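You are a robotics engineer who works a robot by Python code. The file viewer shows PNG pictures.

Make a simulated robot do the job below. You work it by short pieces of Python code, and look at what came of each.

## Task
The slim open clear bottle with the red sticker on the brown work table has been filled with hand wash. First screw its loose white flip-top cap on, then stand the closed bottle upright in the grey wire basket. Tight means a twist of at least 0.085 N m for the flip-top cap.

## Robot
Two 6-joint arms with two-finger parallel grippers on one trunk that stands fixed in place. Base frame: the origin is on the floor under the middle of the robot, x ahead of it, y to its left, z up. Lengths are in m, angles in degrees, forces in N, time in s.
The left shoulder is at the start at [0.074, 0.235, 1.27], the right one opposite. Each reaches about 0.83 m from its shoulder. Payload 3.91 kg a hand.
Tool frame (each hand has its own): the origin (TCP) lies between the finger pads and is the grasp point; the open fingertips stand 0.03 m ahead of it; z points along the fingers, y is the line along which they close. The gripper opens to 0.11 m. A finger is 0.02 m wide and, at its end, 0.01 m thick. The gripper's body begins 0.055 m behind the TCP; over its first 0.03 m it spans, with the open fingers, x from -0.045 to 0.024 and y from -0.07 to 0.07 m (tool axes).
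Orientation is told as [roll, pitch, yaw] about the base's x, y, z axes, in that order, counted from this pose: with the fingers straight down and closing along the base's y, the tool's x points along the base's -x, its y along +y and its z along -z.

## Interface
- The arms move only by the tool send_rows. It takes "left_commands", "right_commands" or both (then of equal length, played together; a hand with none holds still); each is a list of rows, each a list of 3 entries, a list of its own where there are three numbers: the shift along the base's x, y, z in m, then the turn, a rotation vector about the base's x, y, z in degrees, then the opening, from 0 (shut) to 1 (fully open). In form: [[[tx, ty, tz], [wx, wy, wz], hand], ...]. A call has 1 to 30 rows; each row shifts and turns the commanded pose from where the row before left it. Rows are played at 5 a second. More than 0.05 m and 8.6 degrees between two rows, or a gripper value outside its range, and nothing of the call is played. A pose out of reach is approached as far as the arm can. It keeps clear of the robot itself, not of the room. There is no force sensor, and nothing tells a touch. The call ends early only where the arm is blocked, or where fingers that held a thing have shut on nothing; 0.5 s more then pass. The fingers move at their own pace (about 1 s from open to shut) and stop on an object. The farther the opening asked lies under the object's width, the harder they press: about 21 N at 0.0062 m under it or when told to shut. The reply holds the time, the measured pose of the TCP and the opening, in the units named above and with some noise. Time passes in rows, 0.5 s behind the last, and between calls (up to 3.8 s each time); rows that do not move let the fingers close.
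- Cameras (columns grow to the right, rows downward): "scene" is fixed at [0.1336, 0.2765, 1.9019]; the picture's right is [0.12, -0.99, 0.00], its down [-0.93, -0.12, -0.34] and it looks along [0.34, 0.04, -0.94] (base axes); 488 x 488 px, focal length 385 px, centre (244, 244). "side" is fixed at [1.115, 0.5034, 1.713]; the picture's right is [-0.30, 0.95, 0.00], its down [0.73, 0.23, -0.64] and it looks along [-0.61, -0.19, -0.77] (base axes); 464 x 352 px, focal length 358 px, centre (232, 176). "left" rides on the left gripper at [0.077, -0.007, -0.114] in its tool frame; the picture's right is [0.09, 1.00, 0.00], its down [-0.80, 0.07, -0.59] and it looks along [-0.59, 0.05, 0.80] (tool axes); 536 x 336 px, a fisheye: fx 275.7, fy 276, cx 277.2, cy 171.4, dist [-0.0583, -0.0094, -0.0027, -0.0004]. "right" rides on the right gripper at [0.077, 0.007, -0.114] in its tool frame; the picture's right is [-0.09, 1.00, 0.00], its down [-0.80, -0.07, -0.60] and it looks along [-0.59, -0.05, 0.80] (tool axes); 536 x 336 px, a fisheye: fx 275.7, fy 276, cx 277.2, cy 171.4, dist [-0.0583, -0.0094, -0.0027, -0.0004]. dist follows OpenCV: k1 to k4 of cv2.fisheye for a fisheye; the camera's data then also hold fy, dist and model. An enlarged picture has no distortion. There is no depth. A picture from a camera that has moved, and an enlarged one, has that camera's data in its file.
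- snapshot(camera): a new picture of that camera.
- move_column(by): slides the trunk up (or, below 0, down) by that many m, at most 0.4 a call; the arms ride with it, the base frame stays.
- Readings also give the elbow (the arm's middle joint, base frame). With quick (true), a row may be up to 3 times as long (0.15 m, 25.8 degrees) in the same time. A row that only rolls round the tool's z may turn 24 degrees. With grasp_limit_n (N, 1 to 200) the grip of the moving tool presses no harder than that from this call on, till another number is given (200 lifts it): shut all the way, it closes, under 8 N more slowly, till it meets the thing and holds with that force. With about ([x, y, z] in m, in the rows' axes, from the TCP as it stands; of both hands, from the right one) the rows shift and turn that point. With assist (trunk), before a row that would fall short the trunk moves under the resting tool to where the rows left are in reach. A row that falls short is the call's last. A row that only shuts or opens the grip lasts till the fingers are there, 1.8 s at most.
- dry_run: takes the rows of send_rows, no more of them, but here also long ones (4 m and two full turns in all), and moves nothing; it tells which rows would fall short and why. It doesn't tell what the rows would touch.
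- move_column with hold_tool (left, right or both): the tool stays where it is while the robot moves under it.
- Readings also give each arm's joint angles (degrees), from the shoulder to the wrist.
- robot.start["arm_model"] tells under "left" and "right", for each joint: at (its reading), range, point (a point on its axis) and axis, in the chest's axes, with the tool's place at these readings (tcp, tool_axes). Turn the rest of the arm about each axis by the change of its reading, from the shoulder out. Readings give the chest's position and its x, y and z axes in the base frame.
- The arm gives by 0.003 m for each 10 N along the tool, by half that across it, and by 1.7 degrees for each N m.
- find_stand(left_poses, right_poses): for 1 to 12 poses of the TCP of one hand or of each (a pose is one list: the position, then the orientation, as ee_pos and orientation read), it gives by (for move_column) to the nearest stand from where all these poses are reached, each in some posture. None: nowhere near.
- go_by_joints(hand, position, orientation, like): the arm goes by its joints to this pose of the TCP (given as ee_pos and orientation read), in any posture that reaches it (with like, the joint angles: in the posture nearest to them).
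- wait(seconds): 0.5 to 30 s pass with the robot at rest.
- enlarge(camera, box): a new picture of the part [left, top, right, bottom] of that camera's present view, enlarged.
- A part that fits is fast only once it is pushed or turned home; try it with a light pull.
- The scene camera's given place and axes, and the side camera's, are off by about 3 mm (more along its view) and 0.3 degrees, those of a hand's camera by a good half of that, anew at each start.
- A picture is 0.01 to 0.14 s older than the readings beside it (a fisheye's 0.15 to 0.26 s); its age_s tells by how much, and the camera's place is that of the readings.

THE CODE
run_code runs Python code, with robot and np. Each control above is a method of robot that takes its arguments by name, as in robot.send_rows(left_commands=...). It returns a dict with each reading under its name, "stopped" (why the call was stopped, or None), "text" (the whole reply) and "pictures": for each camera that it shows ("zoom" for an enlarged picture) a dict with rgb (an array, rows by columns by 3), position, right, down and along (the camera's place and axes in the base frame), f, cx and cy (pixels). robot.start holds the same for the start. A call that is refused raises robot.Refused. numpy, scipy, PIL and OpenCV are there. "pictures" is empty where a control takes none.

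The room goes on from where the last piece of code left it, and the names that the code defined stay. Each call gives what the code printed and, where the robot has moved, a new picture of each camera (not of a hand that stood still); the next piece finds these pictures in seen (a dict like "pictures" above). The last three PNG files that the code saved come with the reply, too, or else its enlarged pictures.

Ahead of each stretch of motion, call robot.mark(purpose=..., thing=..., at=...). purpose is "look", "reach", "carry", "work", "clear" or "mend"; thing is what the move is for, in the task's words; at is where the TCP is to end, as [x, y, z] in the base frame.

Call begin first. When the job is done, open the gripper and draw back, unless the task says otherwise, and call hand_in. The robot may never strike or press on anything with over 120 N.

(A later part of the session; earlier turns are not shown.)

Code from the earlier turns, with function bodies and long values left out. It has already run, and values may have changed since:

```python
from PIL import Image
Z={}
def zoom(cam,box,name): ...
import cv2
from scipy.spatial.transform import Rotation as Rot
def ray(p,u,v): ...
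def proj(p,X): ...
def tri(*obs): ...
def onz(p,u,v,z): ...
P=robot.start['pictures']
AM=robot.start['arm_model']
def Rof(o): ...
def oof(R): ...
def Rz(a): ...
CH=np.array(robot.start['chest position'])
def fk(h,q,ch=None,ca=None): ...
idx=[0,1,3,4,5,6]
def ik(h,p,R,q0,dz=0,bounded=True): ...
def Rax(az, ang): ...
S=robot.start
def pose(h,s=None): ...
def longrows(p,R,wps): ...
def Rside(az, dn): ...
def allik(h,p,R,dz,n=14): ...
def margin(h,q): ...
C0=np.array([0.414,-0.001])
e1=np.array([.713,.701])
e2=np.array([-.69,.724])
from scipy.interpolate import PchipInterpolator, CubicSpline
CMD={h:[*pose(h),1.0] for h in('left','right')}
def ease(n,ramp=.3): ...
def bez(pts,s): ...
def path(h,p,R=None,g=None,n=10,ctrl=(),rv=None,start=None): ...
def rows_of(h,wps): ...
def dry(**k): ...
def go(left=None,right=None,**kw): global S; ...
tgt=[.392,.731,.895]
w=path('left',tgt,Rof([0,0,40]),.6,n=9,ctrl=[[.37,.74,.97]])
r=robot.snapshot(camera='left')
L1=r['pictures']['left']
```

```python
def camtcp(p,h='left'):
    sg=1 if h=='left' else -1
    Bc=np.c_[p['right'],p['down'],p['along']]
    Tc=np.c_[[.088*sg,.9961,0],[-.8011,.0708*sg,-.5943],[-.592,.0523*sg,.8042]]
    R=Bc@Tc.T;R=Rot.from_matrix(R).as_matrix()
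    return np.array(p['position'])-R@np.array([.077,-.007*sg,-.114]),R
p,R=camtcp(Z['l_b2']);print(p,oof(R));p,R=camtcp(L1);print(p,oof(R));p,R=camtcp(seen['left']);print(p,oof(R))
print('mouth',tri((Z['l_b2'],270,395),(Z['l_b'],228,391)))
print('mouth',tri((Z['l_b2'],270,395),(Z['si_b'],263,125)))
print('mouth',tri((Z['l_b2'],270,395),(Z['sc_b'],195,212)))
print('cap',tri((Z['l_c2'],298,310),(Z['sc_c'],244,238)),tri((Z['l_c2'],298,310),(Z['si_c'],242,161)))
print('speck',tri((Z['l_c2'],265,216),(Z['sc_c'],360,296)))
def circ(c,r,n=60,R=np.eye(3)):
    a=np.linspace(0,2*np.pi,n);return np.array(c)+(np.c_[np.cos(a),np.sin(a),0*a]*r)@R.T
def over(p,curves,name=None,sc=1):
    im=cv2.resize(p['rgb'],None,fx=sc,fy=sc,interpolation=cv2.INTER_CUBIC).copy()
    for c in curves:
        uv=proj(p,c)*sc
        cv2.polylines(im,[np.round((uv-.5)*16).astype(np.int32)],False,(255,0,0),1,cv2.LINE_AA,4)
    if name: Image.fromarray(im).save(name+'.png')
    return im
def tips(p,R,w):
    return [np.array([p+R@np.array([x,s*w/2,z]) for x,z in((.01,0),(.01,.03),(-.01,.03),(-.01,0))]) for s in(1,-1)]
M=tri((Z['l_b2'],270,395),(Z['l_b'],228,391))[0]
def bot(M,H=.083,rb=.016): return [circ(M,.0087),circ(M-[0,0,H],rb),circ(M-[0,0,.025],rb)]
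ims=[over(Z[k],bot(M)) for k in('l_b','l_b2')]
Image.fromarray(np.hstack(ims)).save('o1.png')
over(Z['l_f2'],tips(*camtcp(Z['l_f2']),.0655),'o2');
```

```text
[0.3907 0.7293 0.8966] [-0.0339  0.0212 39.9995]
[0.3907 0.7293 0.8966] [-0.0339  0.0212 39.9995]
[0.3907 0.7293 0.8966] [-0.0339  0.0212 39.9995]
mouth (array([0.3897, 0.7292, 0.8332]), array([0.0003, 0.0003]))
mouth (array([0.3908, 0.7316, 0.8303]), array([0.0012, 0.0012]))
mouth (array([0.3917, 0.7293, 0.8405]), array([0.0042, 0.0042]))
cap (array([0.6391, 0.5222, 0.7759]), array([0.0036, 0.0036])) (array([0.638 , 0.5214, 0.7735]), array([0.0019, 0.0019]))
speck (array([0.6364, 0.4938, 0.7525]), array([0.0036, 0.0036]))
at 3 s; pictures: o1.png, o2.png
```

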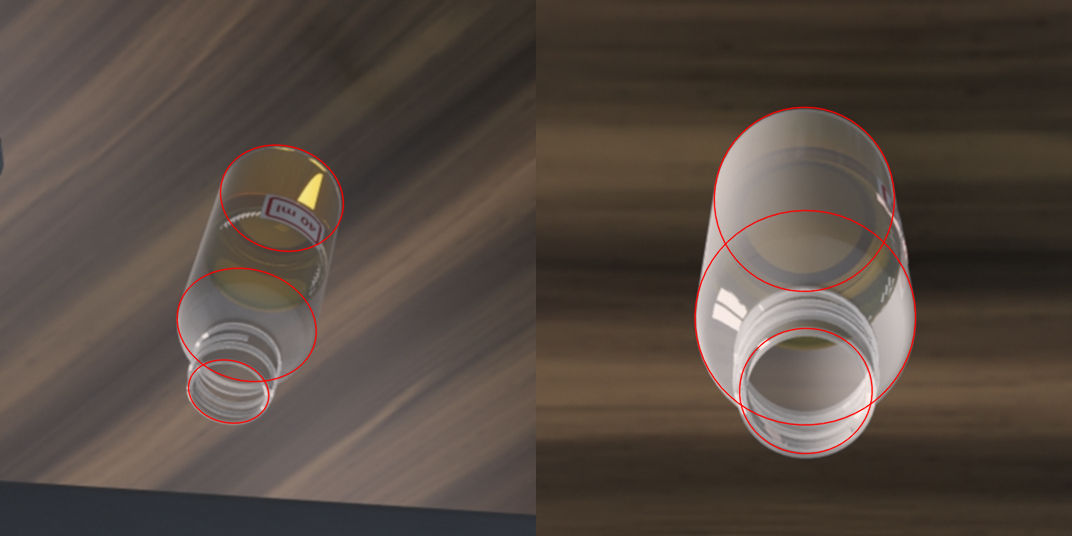

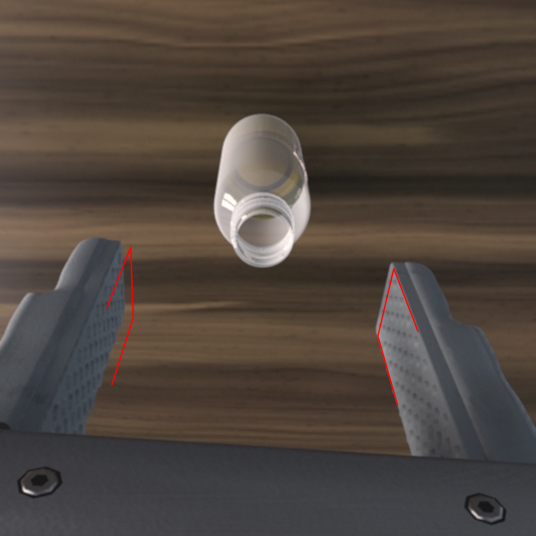

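```python
tgt=[.3905,.7318,.814]
w=path('left',tgt,None,.45,n=7)
robot.mark(purpose='reach',thing='slim open clear bottle with the red sticker',at=tgt)
go(left=w)
p=zoom('left',[180,40,380,220],'l_f3');pp,RR=camtcp(p);print(pp,oof(RR))
over(p,tips(pp,RR,S['left_width'])+bot(M),'o2');
```

```text
t: 5.1
left_ee_pos: [0.3883, 0.7309, 0.816]
left_orientation: [0.0, 0.0, 40.0]
left_width: 0.0501
left_joint angles: [22.8, 56.3, 0.0, 25.8, 54.8, -73.1, -6.5]
left_elbow: [0.2054, 0.5191, 1.1022]
right_ee_pos: [0.6411, -0.2346, 0.8679]
right_orientation: [0.0, 0.0, 0.0]
right_width: 0.11
right_joint angles: [44.0, 8.8, 0.0, 55.7, 10.4, -98.6, 5.5]
right_elbow: [0.3472, -0.2609, 1.036]
left joints allow a turn about the tool's z of: [160.0, -180.0]
trunk travel left (down, up): [-0.764, 0.176]
chest position: [0.0055, 0.0025, 1.2684]
chest axes: [[1.0, 0.0, -0.0042], [0.0, 1.0, -0.002], [0.0042, 0.002, 1.0]]
stopped None
left cmd [0.3905 0.7318 0.814 ] [ 0.  0. 40.]
l_f3 (536, 536, 3) {'position': array([0.3352, 0.6755, 0.93  ]), 'right': array([-0.7071,  0.7072, -0.0007]), 'down': array([0.5678, 0.5684, 0.5955]), 'along': array([ 0.4216,  0.4207, -0.8033]), 'f': 628.6, 'cx': 259.4, 'cy': 384.8, 'age_s': 0.236}
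[0.3899 0.7304 0.8161] [-0.0337 -0.0898 39.9477]
at 5 s; pictures: scene, left, side, l_f3.png, o2.png
```

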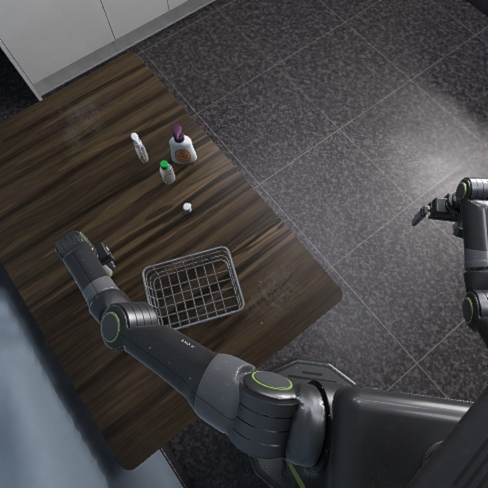

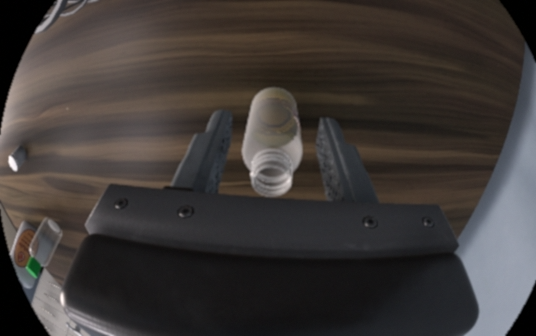

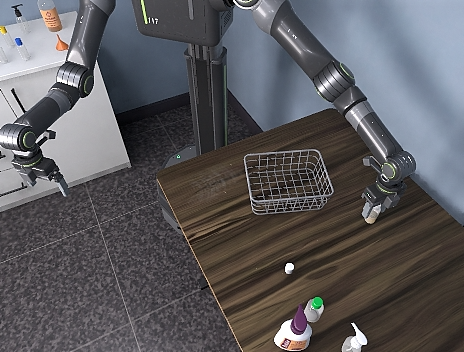

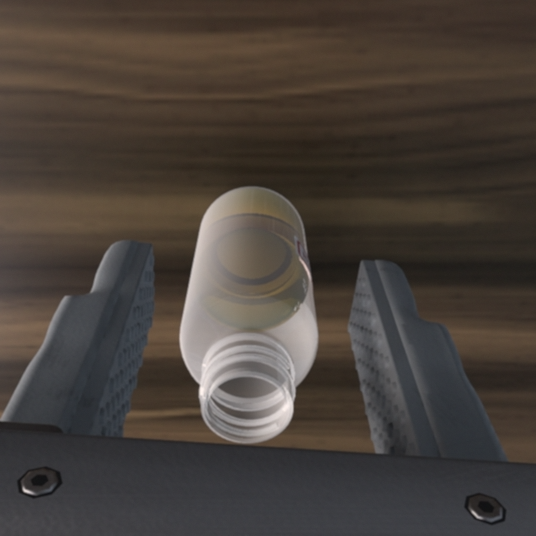

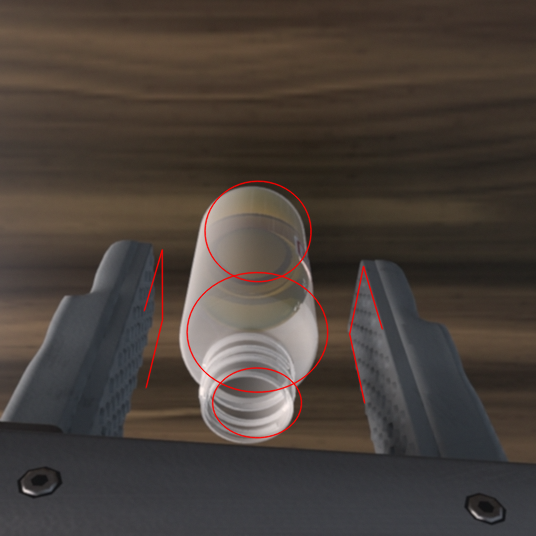

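```python
for dz in(.02,.04):
  print('dz',dz)
  for a in(.14,.17,.2):
    W=C0+a*e1+.07*e2
    s=''
    for z in(.85,.885):
        q,e=ik('left',np.r_[W,z],Rof([0,0,0]),[20,0,0,90,0,-100,0],dz);s+=f' L{z} {q.round()} e{e:.0f}'
    print(W,s)
    for az in(65,75,85):
        R=Rside(az,15)
        q,e=ik('right',np.r_[W,.79]-R[:,2]*.015,R,[25,-15,0,70,55,-90,100],dz)
        print('     R',az,q.round(),round(e),fk('right',q,CH+[0,0,dz])[2][[3,5]].ravel())
```

```text
dz 0.02
[0.4655 0.1478]  L0.85 [  15.  -11.    0.   95.  -11. -110.    3.] e0 L0.885 [  16.  -12.    0.  100.  -12. -115.    2.] e3
     R 65 [  5. -22.   0.  60.  65. -50.  74.] 0 [ 0.1287 -0.099   0.9689  0.3818 -0.0316  0.843 ]
     R 75 [ 12. -19.   0.  55.  66. -57.  73.] 0 [ 0.1624 -0.1158  0.9687  0.4142 -0.0435  0.843 ]
     R 85 [ 19. -17.   0.  47.  68. -65.  71.] 0 [ 0.2024 -0.1284  0.9764  0.4482 -0.0495  0.843 ]
[0.4869 0.1689]  L0.85 [  18.   -6.    0.   92.   -6. -109.    4.] e0 L0.885 [  20.   -6.    0.   96.   -6. -115.    4.] e2
     R 65 [ 11. -23.   0.  52.  68. -45.  71.] 0 [ 0.1593 -0.0963  0.9758  0.4032 -0.0106  0.843 ]
     R 75 [ 18. -19.   0.  46.  69. -53.  71.] 0 [ 0.1953 -0.1117  0.9799  0.4356 -0.0224  0.843 ]
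     R 85 [ 27. -17.   0.  35.  72. -60.  66.] 0 [ 0.2405 -0.1224  0.9951  0.4696 -0.0284  0.843 ]
[0.5083 0.1899]  L0.85 [  21.   -2.    0.   87.   -1. -108.    6.] e0 L0.885 [  23.   -1.    0.   92.   -0. -114.    6.] e0
     R 65 [ 19. -23.   0.  43.  74. -41.  67.] 0 [ 0.1949 -0.0937  0.9874  0.4246  0.0104  0.843 ]
     R 75 [ 26. -19.   0.  33.  76. -49.  65.] 0 [ 0.2355 -0.1069  0.9988  0.457  -0.0014  0.843 ]
     R 85 [ 43. -17.   0.   7.  89. -55.  50.] 1 [ 0.3104 -0.1094  1.048   0.4903 -0.0075  0.8438]
dz 0.04
[0.4655 0.1478]  L0.85 [  14.  -11.    0.   92.  -10. -106.    3.] e0 L0.885 [  16.  -11.    0.   97.  -11. -112.    3.] e0
     R 65 [  8. -21.   0.  54.  70. -47.  68.] 0 [ 0.1412 -0.1067  0.9878  0.3818 -0.0316  0.843 ]
     R 75 [ 14. -18.   0.  48.  71. -55.  68.] 0 [ 0.1762 -0.1218  0.9901  0.4142 -0.0435  0.843 ]
     R 85 [ 22. -15.   0.  38.  72. -62.  64.] 0 [ 0.2194 -0.1326  1.0017  0.4482 -0.0495  0.843 ]
[0.4869 0.1689]  L0.85 [  17.   -6.    0.   89.   -5. -105.    5.] e0 L0.885 [  19.   -6.    0.   94.   -6. -112.    4.] e0
     R 65 [ 14. -21.   0.  45.  75. -43.  64.] 0 [ 0.1747 -0.1033  0.9968  0.4032 -0.0106  0.843 ]
     R 75 [ 21. -18.   0.  37.  76. -51.  63.] 0 [ 0.2134 -0.1167  1.0048  0.4356 -0.0224  0.843 ]
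     R 85 [ 32. -16.   0.  21.  81. -58.  56.] 0 [ 0.2699 -0.1241  1.0312  0.4696 -0.0284  0.843 ]
[0.5083 0.1899]  L0.85 [  21.   -2.    0.   84.   -1. -104.    5.] e0 L0.885 [  22.   -2.    0.   89.   -1. -111.    6.] e0
     R 65 [ 23. -21.   0.  33.  84. -39.  57.] 0 [ 0.2161 -0.0993  1.0131  0.4246  0.0104  0.843 ]
     R 75 [ 33. -18.   0.  17.  90. -47.  51.] 0 [ 0.2695 -0.1088  1.0374  0.457  -0.0014  0.843 ]
     R 85 [ 41. -17.   0.   7.  89. -53.  49.] 11 [ 0.3048 -0.1099  1.063   0.4803 -0.0082  0.8548]
at 5 s; pictures: none, as the robot has not moved
```

```python
def spl(h,pts,R=None,g=None,n=20,ramp=.3,rv=None,start=None):
    p0,Ra,g0=CMD[h] if start is None else start
    R=Ra if R is None else R; g=g0 if g is None else g
    w=Rot.from_matrix(R@Ra.T).as_rotvec() if rv is None else np.radians(rv)
    Q=np.array([p0,*pts],float);d=np.r_[0,np.cumsum(np.linalg.norm(np.diff(Q,axis=0),axis=1))]
    C=PchipInterpolator(d,Q)(np.linspace(0,d[-1],400));L=np.r_[0,np.cumsum(np.linalg.norm(np.diff(C,axis=0),axis=1))]
    return [(np.array([np.interp(s*L[-1],L,C[:,k]) for k in range(3)]),Rot.from_rotvec(w*s).as_matrix()@Ra,float(g0+(g-g0)*s)) for s in ease(n,ramp)]
def grip(h,g,n=1): return [(CMD[h][0],CMD[h][1],g)]*n
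go(left=grip('left',0.0),grasp_limit_n=12)
W=np.array([.478,.162])
wc=spl('left',[[.392,.731,.84],[.44,.70,.875],[.53,.58,.885],[.58,.40,.875],[.535,.245,.86],[.48,.165,.838],[*W,.815]],Rof([0,0,66]),n=28)
dry(left=wc)
p=zoom('left',[180,40,380,220],'l_f4');pp,RR=camtcp(p);print(pp,oof(RR))
```

```text
t: 7.9
left_ee_pos: [0.3888, 0.7309, 0.8162]
left_orientation: [0.1, 0.3, 39.8]
left_width: 0.0304
left_joint angles: [23.7, 56.1, 0.0, 24.4, 54.3, -73.2, -7.3]
left_elbow: [0.2102, 0.5177, 1.1028]
right_ee_pos: [0.6411, -0.2346, 0.8679]
right_orientation: [0.0, 0.0, 0.0]
right_width: 0.11
right_joint angles: [44.0, 8.8, 0.0, 55.6, 10.4, -98.6, 5.5]
right_elbow: [0.3472, -0.2609, 1.036]
left joints allow a turn about the tool's z of: [160.0, -180.0]
trunk travel left (down, up): [-0.764, 0.176]
chest position: [0.0054, 0.0025, 1.2684]
chest axes: [[1.0, 0.0, -0.0042], [0.0, 1.0, -0.002], [0.0042, 0.002, 1.0]]
stopped None
left cmd [0.3905 0.7318 0.814 ] [ 0.  0. 40.]
left_commands max step 0.033 1.19
every row is in reach
l_f4 (536, 536, 3) {'position': array([0.335 , 0.6772, 0.9294]), 'right': array([-0.7057,  0.7085,  0.0006]), 'down': array([0.5723, 0.5695, 0.59  ]), 'along': array([ 0.4177,  0.4167, -0.8074]), 'f': 628.6, 'cx': 259.4, 'cy': 384.8, 'age_s': 0.244}
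[0.3892 0.7315 0.815 ] [ 0.0077  0.3081 39.8364]
at 8 s; pictures: scene, left, side, l_f4.png
```

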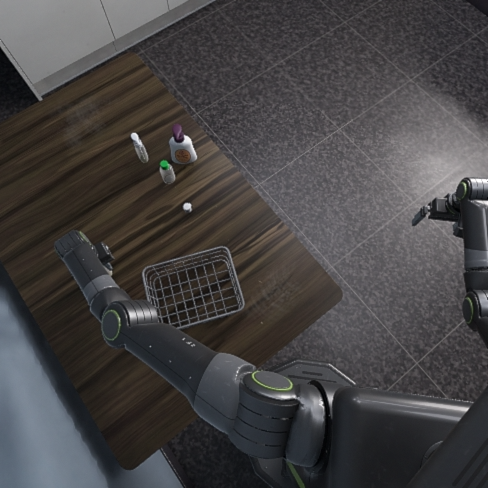

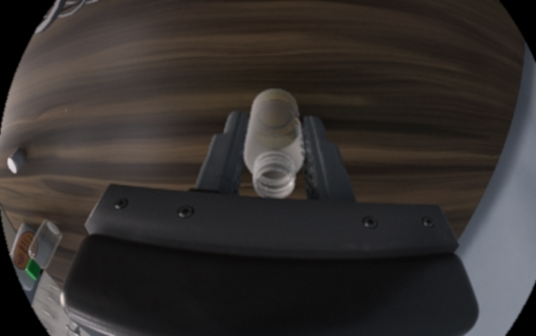

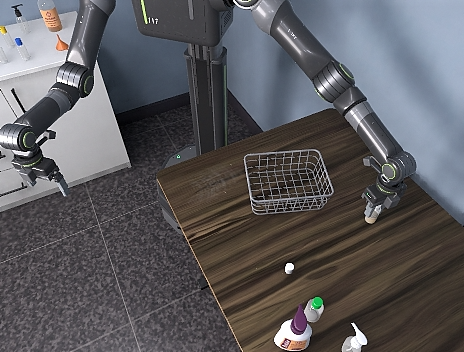

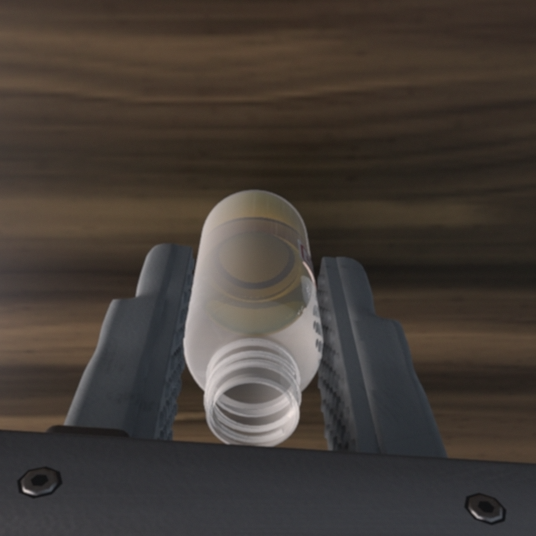

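```python
robot.mark(purpose='carry',thing='slim open clear bottle with the red sticker',at=[*map(float,W),.815])
go(left=wc)
p=zoom('left',[180,40,380,220],'l_f5');pp,RR=camtcp(p);print(pp,oof(RR))
def zat(cam,X,half,name):
    c=P[cam] if cam in('scene','side') else robot.snapshot(camera=cam)['pictures'][cam]
    u,v=proj(c,X)[0];hv=half*(352/464 if cam=='side' else 1)
    r=robot.enlarge(camera=cam,box=[float(u-half),float(v-hv),float(u+half),float(v+hv)])
    p=r['pictures']['zoom'];Z[name]=p;Image.fromarray(p['rgb']).save(name+'.png');return p
zat('side',[*W,.79],35,'si_w');
```

```text
t: 14.7
left_ee_pos: [0.4765, 0.1592, 0.8163]
left_orientation: [0.0, -0.2, 66.1]
left_width: 0.0304
left_joint angles: [15.5, -8.4, 0.0, 92.5, -8.2, -107.2, 69.6]
left_elbow: [0.1882, 0.1793, 0.9394]
right_ee_pos: [0.6408, -0.2356, 0.8672]
right_orientation: [0.0, 0.0, 0.0]
right_width: 0.11
right_joint angles: [43.9, 8.7, 0.0, 55.9, 10.3, -98.7, 5.5]
right_elbow: [0.3491, -0.2579, 1.034]
left joints allow a turn about the tool's z of: [240.0, -100.0]
trunk travel left (down, up): [-0.764, 0.176]
chest position: [0.0068, -0.0013, 1.2684]
chest axes: [[1.0, 0.0, -0.0044], [0.0, 1.0, 0.0003], [0.0044, -0.0003, 1.0]]
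stopped None
left cmd [0.478 0.162 0.815] [ 0.  0. 66.]
l_f5 (536, 536, 3) {'position': array([0.4528, 0.0857, 0.9291]), 'right': array([-0.9465,  0.3228,  0.0014]), 'down': array([0.2596, 0.7588, 0.5973]), 'along': array([ 0.1918,  0.5657, -0.802 ]), 'f': 628.6, 'cx': 259.4, 'cy': 384.8, 'age_s': 0.223}
[0.4776 0.1594 0.8154] [ 0.0969 -0.2067 66.1192]
at 15 s; pictures: scene, left, side, l_f5.png, si_w.png
```

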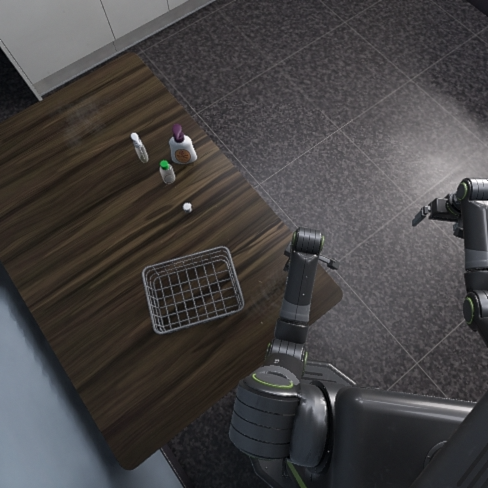

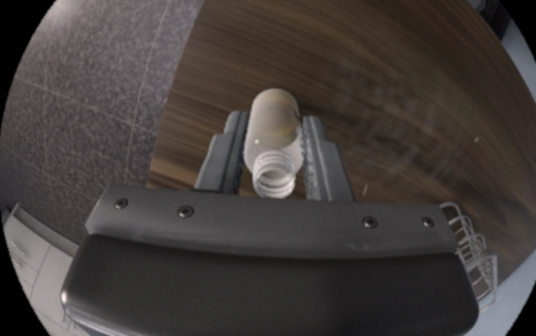

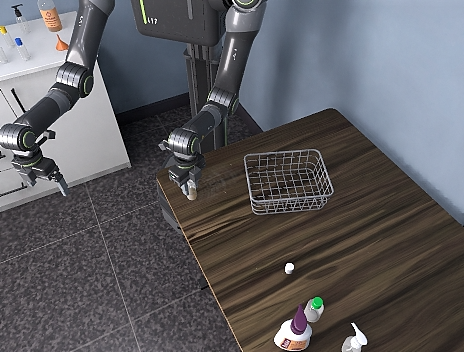

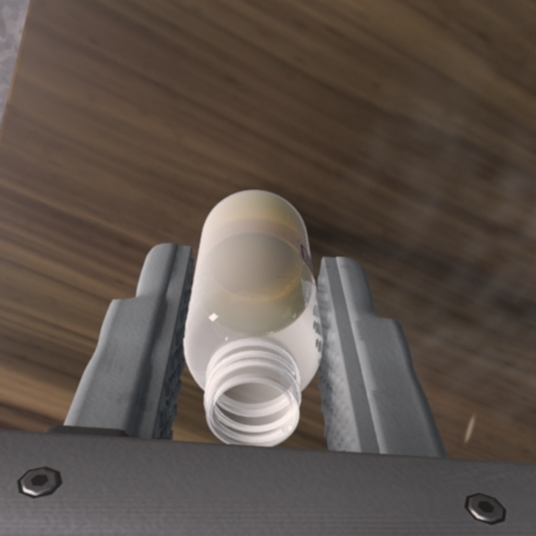

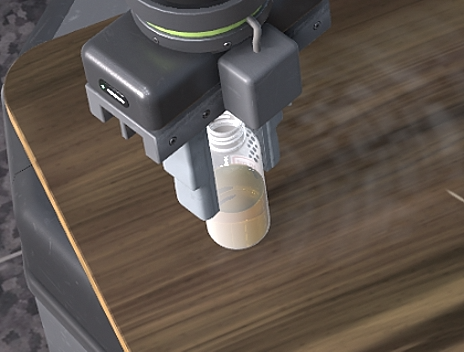

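```python
BW=np.array([.477,.1593])
st=[CMD['left'][0]-[0,0,.0008],CMD['left'][1],.62]
pts=[[.481,.169,.848],[.512,.238,.878],[.60,.42,.965],[.637,.522,1.015]]
w=spl('left',pts,n=17,start=st)
s=np.r_[np.zeros(5),ease(12)]
w=[(p,Rof([0,0,66+66*k]),.62-.17*k) for (p,_,_),k in zip(w,s)]
w=[(st[0],st[1],0.),tuple(st)]+w
t=dry(left=w)
if t.startswith('every'):
    robot.mark(purpose='clear',thing='slim open clear bottle with the red sticker',at=[*map(float,st[0])])
    go(left=w[:2])
    robot.mark(purpose='reach',thing='white flip-top cap',at=pts[-1])
    go(left=w[2:])
    zat('side',[*W,.79],35,'si_w');zat('scene',[*W,.79],30,'sc_w');zat('left',[.638,.522,.765],30,'l_c3')
```

```text
left_commands max step 0.0343 7.0
left hand would fall short: row 6, 8, 10 (row 6: joint 5 at its end (1 is at the shoulder); short by 0.01 m and 0.0 degrees; another posture of the arm reaches the last pose; with assist the robot looks for a place from which the rows are in reach)
at 15 s; pictures: scene, side
```

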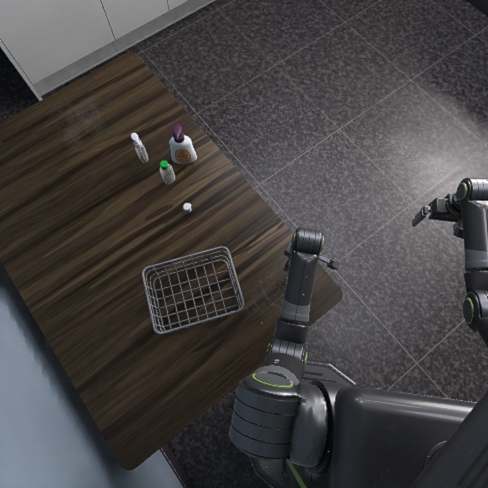

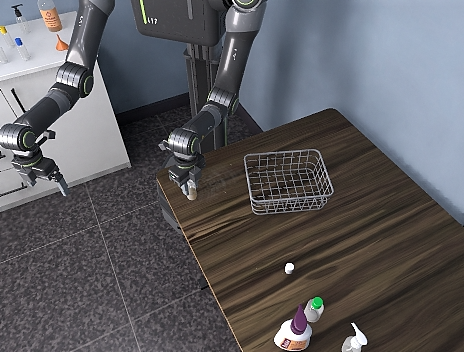

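```python
def trace(h,w,dz=0,q=None,show=True):
    q=S[h+'_joint angles'] if q is None else q
    for i,(p,R,g) in enumerate(w):
        q,e=ik(h,p,R,q,dz)
        if show: print(i+1,p,oof(R).round(),q.round(),round(e,1),fk(h,q,CH+[0,0,dz])[2][3].round(2))
    return q
pts=[[.483,.173,.834],[.515,.242,.852],[.59,.37,.895],[.63,.48,.96],[.637,.522,1.015]]
w=spl('left',pts,n=17,start=st)
s=np.r_[np.zeros(5),ease(12)]
w=[(p,Rof([0,0,66+66*k]),.62-.17*k) for (p,_,_),k in zip(w,s)]
w=[(st[0],st[1],0.),tuple(st)]+w
trace('left',w)
t=dry(left=w)
```

```text
1 [0.478  0.162  0.8142] [ 0.  0. 66.] [  16.   -8.    0.   91.   -7. -106.   70.] 0.0 [0.2  0.18 0.94]
2 [0.478  0.162  0.8142] [ 0.  0. 66.] [  16.   -8.    0.   91.   -7. -106.   70.] 0.0 [0.2  0.18 0.94]
3 [0.4789 0.1639 0.8191] [ 0.  0. 66.] [  16.   -7.    0.   91.   -7. -107.   70.] 0.0 [0.2  0.19 0.94]
4 [0.4821 0.1711 0.8323] [ 0.  0. 66.] [  17.   -6.    0.   93.   -6. -110.   70.] 0.0 [0.2  0.19 0.94]
5 [0.4912 0.1912 0.8415] [ 0.  0. 66.] [  19.   -2.    0.   93.   -2. -111.   71.] 0.0 [0.21 0.22 0.94]
6 [0.5036 0.2185 0.8469] [ 0.  0. 66.] [  21.    2.    0.   91.    3. -111.   71.] 0.0 [0.23 0.24 0.95]
7 [0.5183 0.2483 0.8538] [ 0.  0. 66.] [  23.    8.    0.   89.    9. -111.   72.] 0.0 [0.24 0.27 0.96]
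8 [0.5353 0.2773 0.8624] [ 0.  0. 68.] [  26.   12.    0.   85.   13. -110.   73.] 0.0 [0.26 0.3  0.97]
9 [0.5532 0.3056 0.8711] [ 0.  0. 72.] [  28.   16.    0.   81.   17. -109.   76.] 0.0 [0.27 0.32 0.99]
10 [0.5708 0.3338 0.8807] [ 0.  0. 78.] [  31.   20.    0.   76.   20. -107.   81.] 0.0 [0.29 0.34 1.  ]
11 [0.5865 0.3626 0.8919] [ 0.  0. 85.] [  34.   24.    0.   71.   23. -106.   86.] 0.0 [0.3  0.36 1.02]
12 [0.5995 0.3919 0.9049] [ 0.  0. 92.] [  37.   27.    0.   66.   25. -104.   90.] 0.0 [0.31 0.37 1.04]
13 [0.6113 0.421  0.9196] [ 0.  0. 99.] [  41.   30.    0.   60.   27. -103.   94.] 0.0 [0.33 0.39 1.06]
14 [0.6215 0.4494 0.9366] [  0.   0. 106.] [  44.   33.    0.   54.   28. -102.   98.] 0.0 [0.34 0.4  1.08]
15 [0.6291 0.4759 0.9564] [  0.   0. 113.] [  48.   36.    0.   48.   28. -101.  101.] 0.0 [0.35 0.41 1.11]
16 [0.6334 0.4969 0.9781] [  0.   0. 120.] [  51.   38.    0.   44.   29. -101.  105.] 0.0 [0.36 0.42 1.13]
17 [0.6359 0.511  0.9974] [  0.   0. 126.] [  54.   39.    0.   41.   28. -102.  110.] 0.0 [0.36 0.42 1.15]
18 [0.6368 0.5193 1.0104] [  0.   0. 130.] [  56.   40.    0.   39.   28. -102.  113.] 0.0 [0.37 0.42 1.16]
19 [0.637 0.522 1.015] [  0.   0. 132.] [  56.   41.    0.   39.   28. -102.  114.] 0.0 [0.37 0.42 1.16]
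left_commands max step 0.0346 7.0
every row is in reach
at 15 s; pictures: scene, side
```

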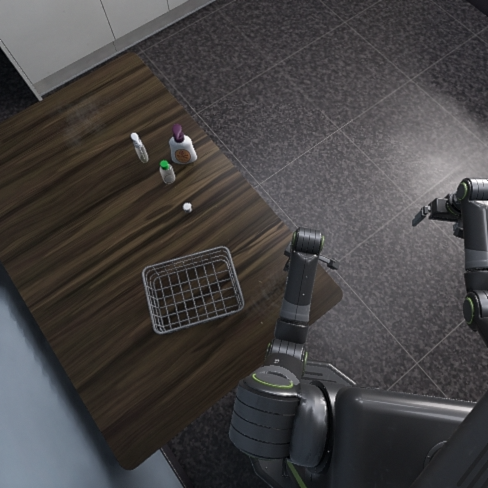

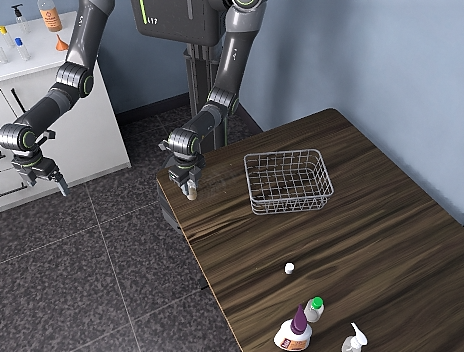

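```python
robot.mark(purpose='clear',thing='slim open clear bottle with the red sticker',at=[*map(float,st[0])])
go(left=w[:2])
assert S['left_width']>.06
robot.mark(purpose='reach',thing='white flip-top cap',at=pts[-1])
go(left=w[2:])
zat('side',[*W,.79],35,'si_w');zat('scene',[*W,.79],30,'sc_w');zat('left',[.638,.522,.765],30,'l_c3');
```

```text
t: 15.6
left_ee_pos: [0.4781, 0.1609, 0.8141]
left_orientation: [0.0, -0.2, 66.1]
left_width: 0.0683
left_joint angles: [15.5, -8.3, 0.0, 92.3, -8.1, -107.1, 69.6]
left_elbow: [0.1882, 0.1793, 0.9394]
right_ee_pos: [0.6408, -0.2356, 0.8671]
right_orientation: [0.0, 0.0, 0.0]
right_width: 0.11
right_joint angles: [43.9, 8.7, 0.0, 55.9, 10.3, -98.7, 5.5]
right_elbow: [0.3491, -0.2579, 1.034]
left joints allow a turn about the tool's z of: [240.0, -100.0]
trunk travel left (down, up): [-0.764, 0.176]
chest position: [0.0068, -0.0014, 1.2683]
chest axes: [[1.0, 0.0, -0.0044], [0.0, 1.0, 0.0004], [0.0044, -0.0004, 1.0]]
stopped None
left cmd [0.478  0.162  0.8142] [ 0.  0. 66.]
t: 20.3
left_ee_pos: [0.6358, 0.5179, 1.0155]
left_orientation: [0.0, 0.0, 131.8]
left_width: 0.0516
left_joint angles: [54.0, 41.2, 0.0, 43.8, 29.7, -104.5, 115.7]
left_elbow: [0.3573, 0.4314, 1.1523]
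right_ee_pos: [0.6412, -0.235, 0.8669]
right_orientation: [0.0, 0.0, 0.0]
right_width: 0.11
right_joint angles: [43.7, 8.7, 0.0, 56.4, 10.3, -98.9, 5.6]
right_elbow: [0.3471, -0.2599, 1.0349]
left joints allow a turn about the tool's z of: [280.0, -50.0]
trunk travel left (down, up): [-0.764, 0.176]
chest position: [0.0065, 0.0017, 1.2678]
chest axes: [[1.0, 0.0, -0.0052], [0.0, 1.0, -0.0012], [0.0052, 0.0012, 1.0]]
stopped None
left cmd [0.637 0.522 1.015] [  0.   0. 132.]
at 20 s; pictures: scene, left, side, si_w.png, sc_w.png, l_c3.png
```

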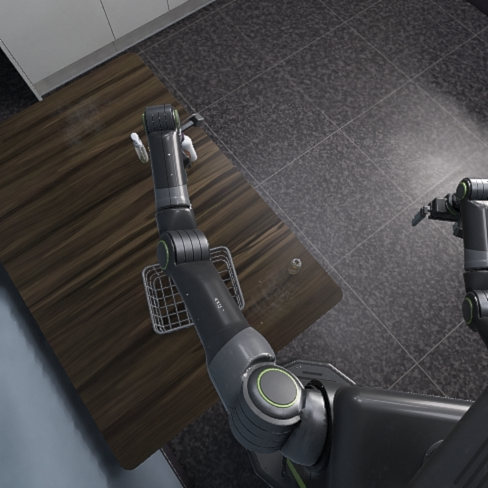

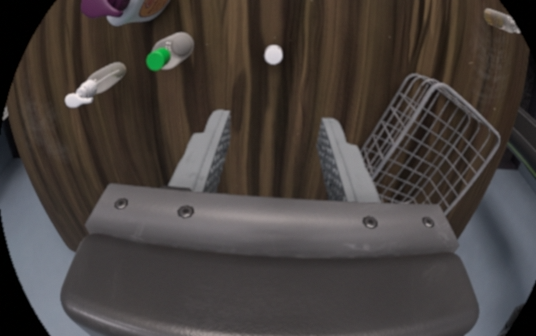

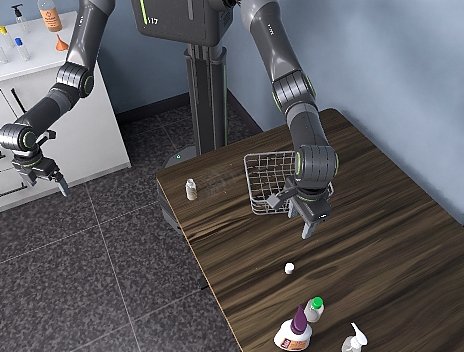

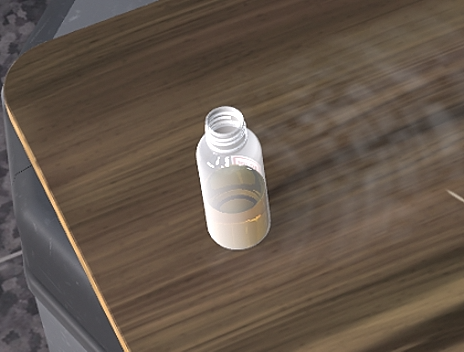

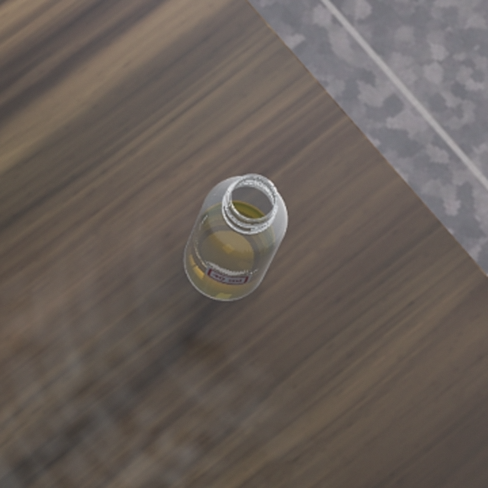

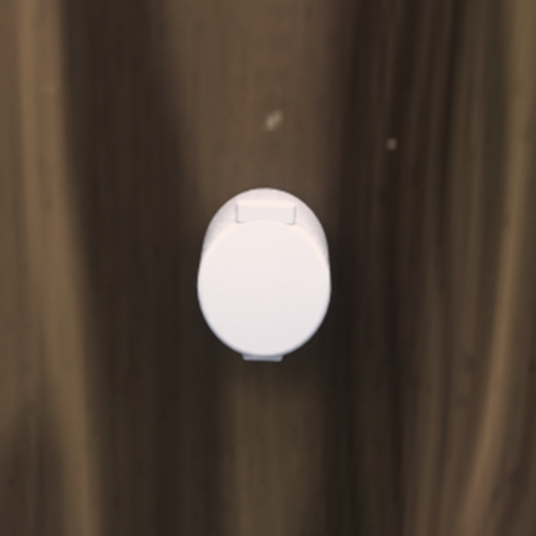

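```python
print('cap',tri((Z['l_c2'],298,310),(Z['l_c3'],264,287)))
print('bottle',tri((Z['si_w'],225,122),(Z['sc_w'],253,199)))
robot.mark(purpose='reach',thing='white flip-top cap',at=[.637,.522,.835])
def column(by):
    global S
    S=robot.move_column(by=by);print(S['text'],S['stopped'])
    for h in CMD: CMD[h][0]=CMD[h][0]+[0,0,by]
column(-.18)
p=zat('left',[.638,.522,.765],30,'l_c4');pp,RR=camtcp(p);print(pp,oof(RR))
```

```text
cap (array([0.6391, 0.5202, 0.773 ]), array([0.0013, 0.0013]))
bottle (array([0.4808, 0.1645, 0.8362]), array([0.0005, 0.0005]))
t: 23.1
left_ee_pos: [0.6354, 0.5173, 0.8376]
left_orientation: [0.0, 0.1, 131.8]
left_width: 0.0516
left_joint angles: [54.3, 41.2, 0.0, 43.5, 29.6, -104.5, 115.6]
left_elbow: [0.3581, 0.4248, 0.9759]
right_ee_pos: [0.64, -0.234, 0.6882]
right_orientation: [0.0, 0.0, 0.0]
right_width: 0.11
right_joint angles: [43.9, 8.7, 0.0, 56.2, 10.3, -98.9, 5.6]
right_elbow: [0.3506, -0.2593, 0.8547]
trunk travel left (down, up): [-0.584, 0.356]
chest position: [0.0052, 0.0015, 1.0886]
chest axes: [[1.0, 0.0, -0.0049], [0.0, 1.0, -0.0012], [0.0049, 0.0012, 1.0]] None
[0.6342 0.5182 0.837 ] [  0.0347   0.0251 131.9396]
at 23 s; pictures: scene, right, left, side, l_c4.png
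```

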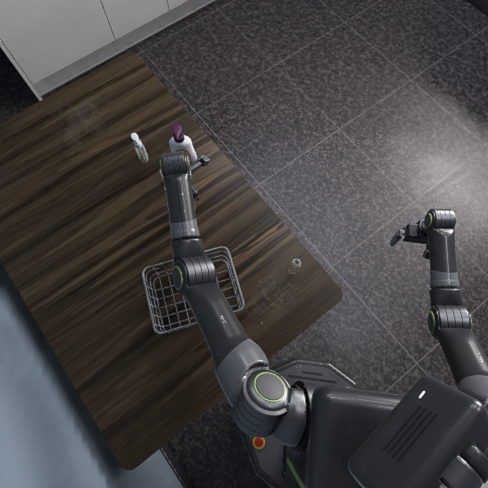

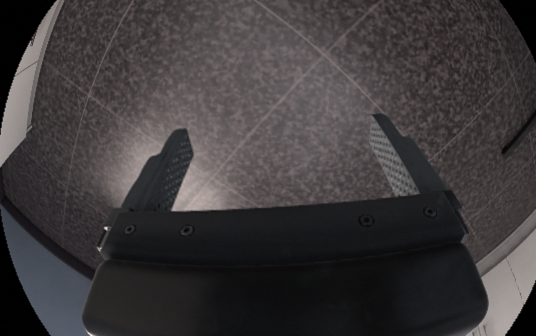

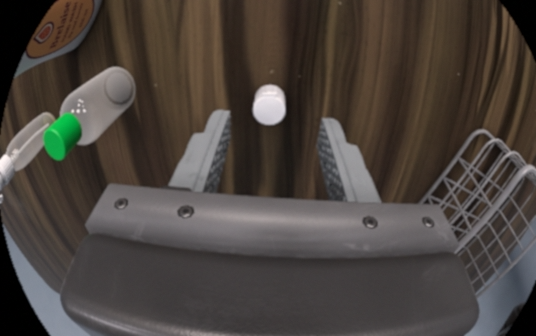

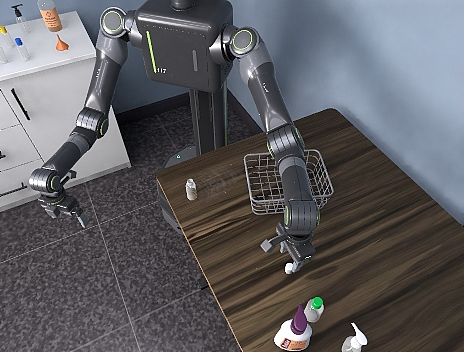

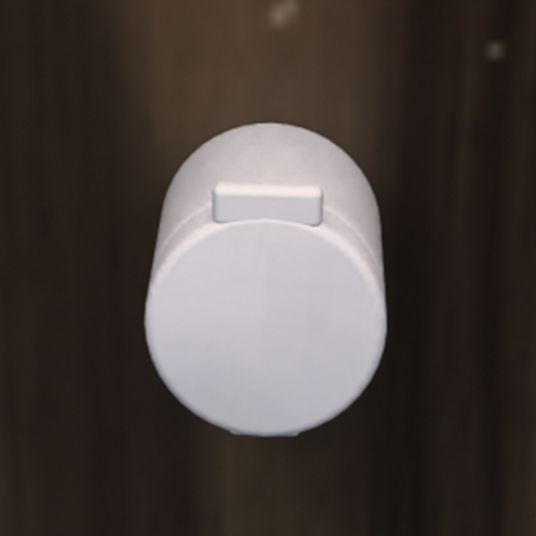

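```python
zoom('left',[195,100,250,155],'t_l');zoom('left',[300,105,355,160],'t_r')
for k in('t_l','t_r'):
    pp,RR=camtcp(Z[k]);print(pp,[proj(Z[k],c)[1:3].round(1).tolist() for c in tips(pp,RR,.0516)])
print('cap',tri((Z['l_c2'],298,310),(Z['l_c4'],266,324)),tri((Z['l_c3'],264,287),(Z['l_c4'],266,324)))
print('speck',tri((Z['l_c2'],265,216),(Z['l_c4'],494,49)))
Cc=onz(Z['l_c4'],266,322,.7735);print(Cc)
over(Z['l_c4'],[circ(Cc,.0113),circ(Cc-[0,0,.0235],.0113)],'o1');
```

```text
t_l (536, 536, 3) {'position': array([0.6909, 0.4657, 0.951 ]), 'right': array([-0.6821, -0.7312,  0.0006]), 'down': array([-0.5879,  0.549 ,  0.594 ]), 'along': array([-0.4347,  0.4048, -0.8045]), 'f': 1999.5, 'cx': 684.8, 'cy': 603.3, 'age_s': 0.226}
t_r (536, 536, 3) {'position': array([0.6909, 0.4657, 0.951 ]), 'right': array([-0.6821, -0.7312,  0.0006]), 'down': array([-0.5879,  0.549 ,  0.594 ]), 'along': array([-0.4347,  0.4048, -0.8045]), 'f': 1999.5, 'cx': -113.6, 'cy': 563.7, 'age_s': 0.226}
[0.6342 0.5182 0.837 ] [[[1025.4, 226.9], [980.8, 442.8]], [[366.2, 173.1], [367.7, 396.3]]]
[0.6342 0.5182 0.837 ] [[[227.0, 187.3], [182.4, 403.2]], [[-432.2, 133.5], [-430.7, 356.7]]]
cap (array([0.6371, 0.5213, 0.7747]), array([0.0014, 0.0014])) (array([0.6415, 0.519 , 0.7861]), array([0.0003, 0.0003]))
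speck (array([0.6352, 0.4926, 0.7504]), array([0.0014, 0.0014]))
[0.6376 0.5227 0.7735]
at 23 s; pictures: t_l.png, t_r.png, o1.png
```

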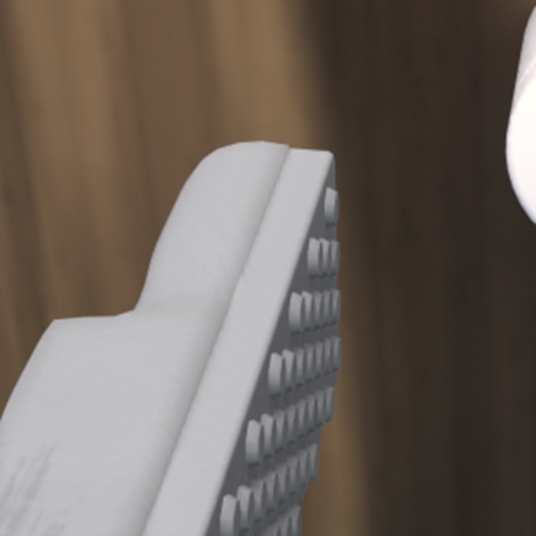

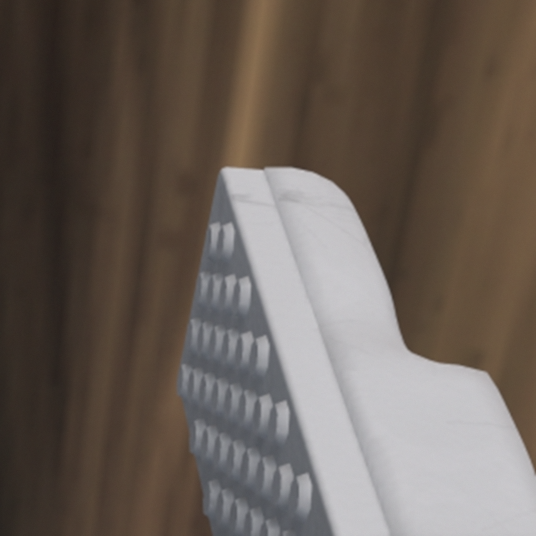

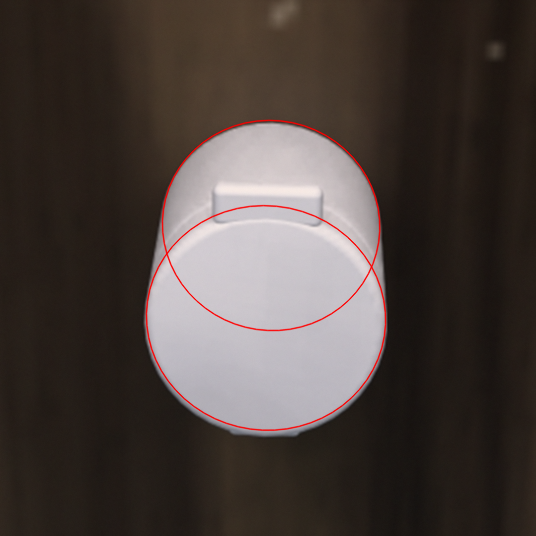

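```python
def fixL(p):
    q=dict(p);q['position']=np.array(p['position'])+.0014*np.array(p['right'])+.0014*np.array(p['down']);return q
p=fixL(Z['l_c4']);pp,RR=camtcp(Z['l_c4'])
for zt in(.774,.776):
    Cc=onz(p,266,324,zt);print(Cc,Cc-pp,RR.T@(Cc-pp))
Cc=onz(p,266,325,.7755)
over(p,[circ(Cc,.0106),circ(Cc-[0,0,.001],.0113),circ(Cc-[0,0,.0238],.0113)],'o1');
print('mouth',tri((fixL(Z['l_b2']),270,395),(fixL(Z['l_b']),228,391),(fixL(Z['l_f3']),247,407)))
print('cap',tri((fixL(Z['l_c2']),298,310),(p,266,325),(fixL(Z['l_c3']),264,288)))
print('speck',tri((fixL(Z['l_c2']),265,216),(p,494,49),(fixL(Z['l_c3']),392,144)))
p5=fixL(Z['l_f5']);pp5,RR5=camtcp(Z['l_f5']);m=onz(p5,253,410,.834);print('mouth at W',m,RR5.T@(m-pp5))
over(p5,bot(m)+tips(pp5,RR5,.0304),'o2');
```

```text
[0.6356 0.5227 0.774 ] [ 0.0013  0.0045 -0.063 ] [-0.0025 -0.004   0.063 ]
[0.6362 0.5221 0.776 ] [ 0.0019  0.0039 -0.061 ] [-0.0016 -0.0041  0.061 ]
mouth (array([0.3904, 0.7305, 0.8343]), array([0.0009, 0.0001, 0.001 ]))
cap (array([0.6369, 0.5216, 0.7751]), array([0.0003, 0.0012, 0.0013]))
speck (array([0.6351, 0.4928, 0.7509]), array([0.0002, 0.0013, 0.0014]))
mouth at W [0.478  0.1603 0.834 ] [-0.0011  0.     -0.0186]
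at 23 s; pictures: o1.png, o2.png
```

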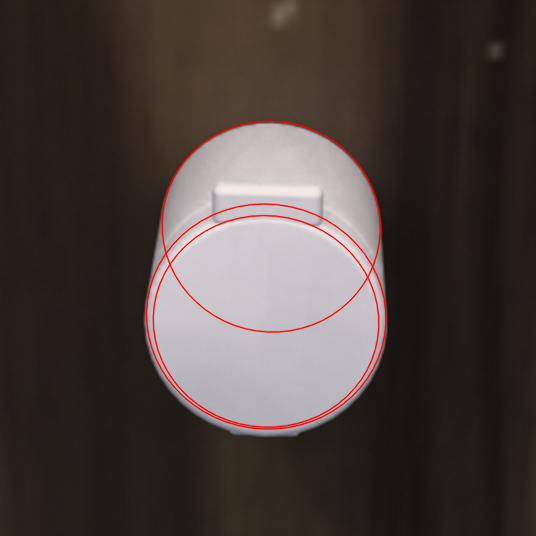

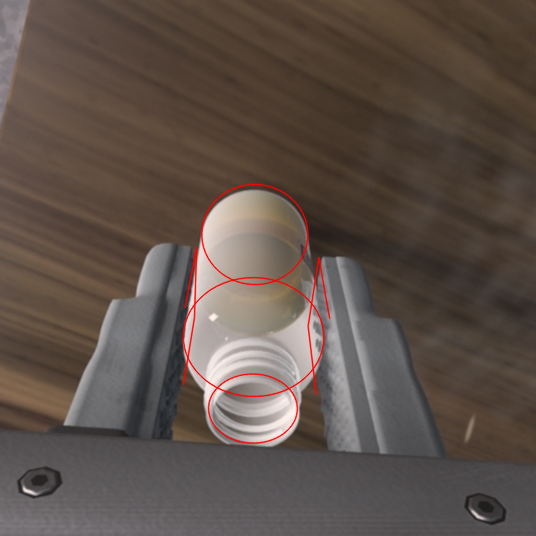

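```python
tgt=[.6388,.5258,.783]
w=path('left',tgt,None,.33,n=6,ctrl=[[.6388,.5258,.815]])
if dry(left=w).startswith('every'):
    robot.mark(purpose='reach',thing='white flip-top cap',at=tgt)
    go(left=w)
    p=zoom('left',[225,85,325,185],'l_c5');pp,RR=camtcp(p);print(pp,oof(RR))
    over(fixL(p),[circ(pp+RR@[0,0,.034],.0113),circ(pp+RR@[0,0,.0095],.0113)]+tips(pp,RR,S['left_width']),'o1');
```

```text
left_commands max step 0.0109 0.0
every row is in reach
t: 24.8
left_ee_pos: [0.6374, 0.5216, 0.7857]
left_orientation: [0.1, 0.2, 131.8]
left_width: 0.0359
left_joint angles: [53.5, 39.2, 0.0, 35.5, 28.4, -96.0, 112.8]
left_elbow: [0.3606, 0.4173, 0.9645]
right_ee_pos: [0.6396, -0.235, 0.6884]
right_orientation: [0.0, 0.0, 0.0]
right_width: 0.11
right_joint angles: [43.9, 8.7, 0.0, 56.1, 10.3, -98.8, 5.6]
right_elbow: [0.3506, -0.2593, 0.8547]
left joints allow a turn about the tool's z of: [280.0, -60.0]
trunk travel left (down, up): [-0.584, 0.356]
chest position: [0.0055, 0.0015, 1.0886]
chest axes: [[1.0, 0.0, -0.0053], [0.0, 1.0, -0.0012], [0.0053, 0.0012, 1.0]]
stopped None
left cmd [0.6388 0.5258 0.783 ] [  0.   0. 132.]
l_c5 (536, 536, 3) {'position': array([0.6948, 0.4692, 0.8983]), 'right': array([-0.6836, -0.7298,  0.0038]), 'down': array([-0.5872,  0.5531,  0.591 ]), 'along': array([-0.4335,  0.4018, -0.8066]), 'f': 1401.3, 'cx': 280.1, 'cy': 464.7, 'age_s': 0.248}
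[0.6383 0.5213 0.784 ] [  0.1977   0.2517 131.8245]
at 25 s; pictures: scene, left, side, l_c5.png, o1.png
```

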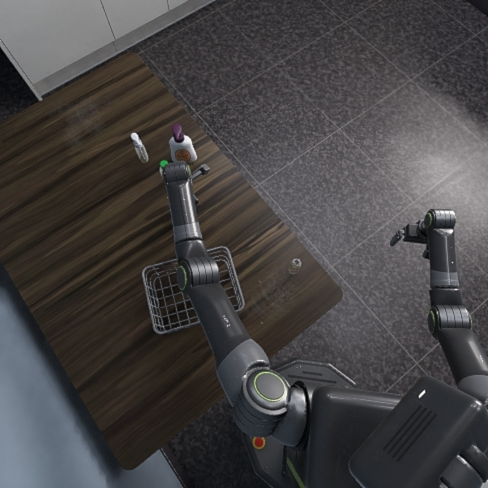

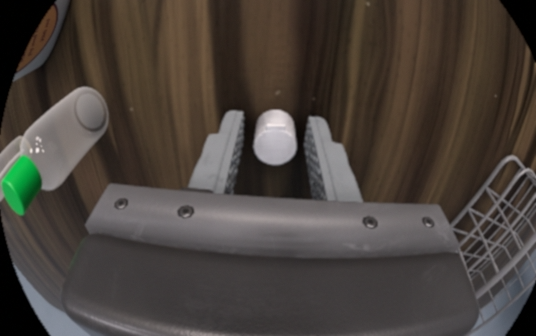

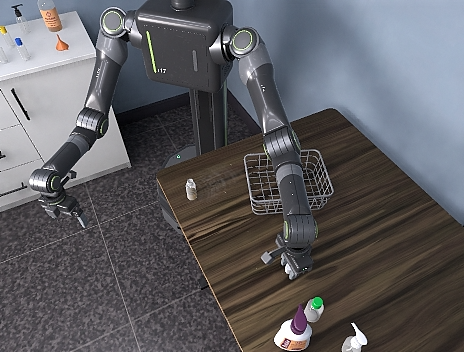

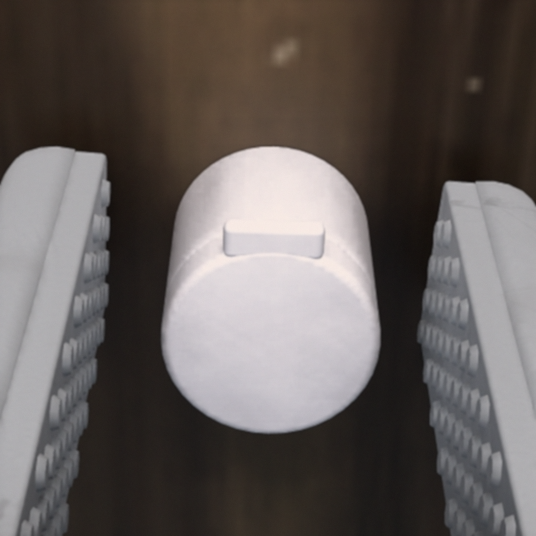

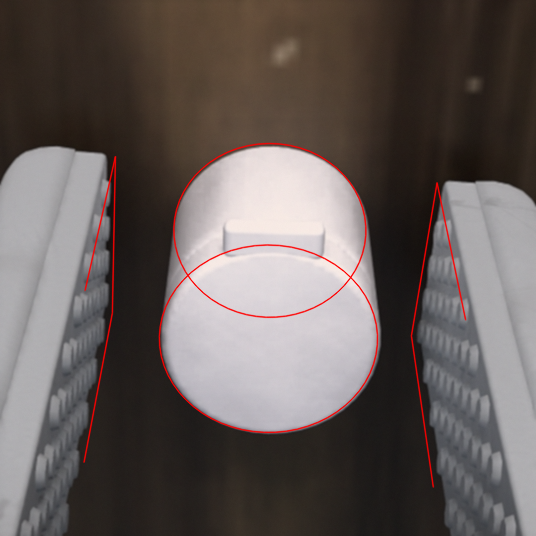

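```python
go(left=grip('left',0.0),grasp_limit_n=12)
p=zoom('left',[225,85,325,185],'l_c6');print(camtcp(p)[0])
assert .018<S['left_width']<.025
robot.mark(purpose='carry',thing='white flip-top cap',at=[.6388,.5258,1.003])
column(.22)
p=zoom('left',[225,85,325,185],'l_c7');pp,RR=camtcp(p);print(pp,oof(RR))
over(fixL(p),[circ(pp+RR@[0,0,.034],.0113),circ(pp+RR@[0,0,.0095],.0113)],'o1');
```

```text
t: 26.7
left_ee_pos: [0.6377, 0.522, 0.7855]
left_orientation: [0.2, 0.1, 132.1]
left_width: 0.0227
left_joint angles: [53.9, 39.1, 0.0, 34.6, 28.1, -95.9, 112.8]
left_elbow: [0.3629, 0.4182, 0.9645]
right_ee_pos: [0.6396, -0.235, 0.6884]
right_orientation: [0.0, 0.0, 0.0]
right_width: 0.11
right_joint angles: [43.9, 8.7, 0.0, 56.1, 10.3, -98.8, 5.6]
right_elbow: [0.3506, -0.2593, 0.8547]
left joints allow a turn about the tool's z of: [280.0, -60.0]
trunk travel left (down, up): [-0.584, 0.356]
chest position: [0.0055, 0.0014, 1.0886]
chest axes: [[1.0, 0.0, -0.0053], [0.0, 1.0, -0.0011], [0.0053, 0.0011, 1.0]]
stopped None
left cmd [0.6388 0.5258 0.783 ] [  0.   0. 132.]
l_c6 (536, 536, 3) {'position': array([0.695 , 0.4702, 0.8973]), 'right': array([-0.681 , -0.7323,  0.0052]), 'down': array([-0.5878,  0.5508,  0.5925]), 'along': array([-0.4368,  0.4004, -0.8056]), 'f': 1401.3, 'cx': 280.1, 'cy': 464.7, 'age_s': 0.221}
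[0.638  0.5221 0.7831]
t: 30.0
left_ee_pos: [0.6376, 0.5225, 1.0038]
left_orientation: [0.2, 0.0, 132.0]
left_width: 0.0227
left_joint angles: [53.5, 39.1, 0.0, 35.5, 28.3, -96.2, 113.0]
left_elbow: [0.3616, 0.4167, 1.1827]
right_ee_pos: [0.6408, -0.2333, 0.9076]
right_orientation: [0.0, 0.0, 0.0]
right_width: 0.11
right_joint angles: [43.8, 8.7, 0.0, 56.2, 10.3, -98.8, 5.6]
right_elbow: [0.3484, -0.2604, 1.0696]
trunk travel left (down, up): [-0.804, 0.136]
chest position: [0.0068, 0.002, 1.3078]
chest axes: [[1.0, 0.0, -0.0056], [0.0, 1.0, -0.0013], [0.0056, 0.0013, 1.0]] None
l_c7 (536, 536, 3) {'position': array([0.6948, 0.4706, 1.1171]), 'right': array([-0.6802, -0.7329,  0.0048]), 'down': array([-0.5889,  0.5504,  0.5917]), 'along': array([-0.4364,  0.3997, -0.8062]), 'f': 1401.3, 'cx': 280.1, 'cy': 464.7, 'age_s': 0.238}
[0.6379 0.5224 1.0029] [  0.2586   0.2073 132.0884]
at 30 s; pictures: scene, right, left, side, l_c6.png, l_c7.png, o1.png
```

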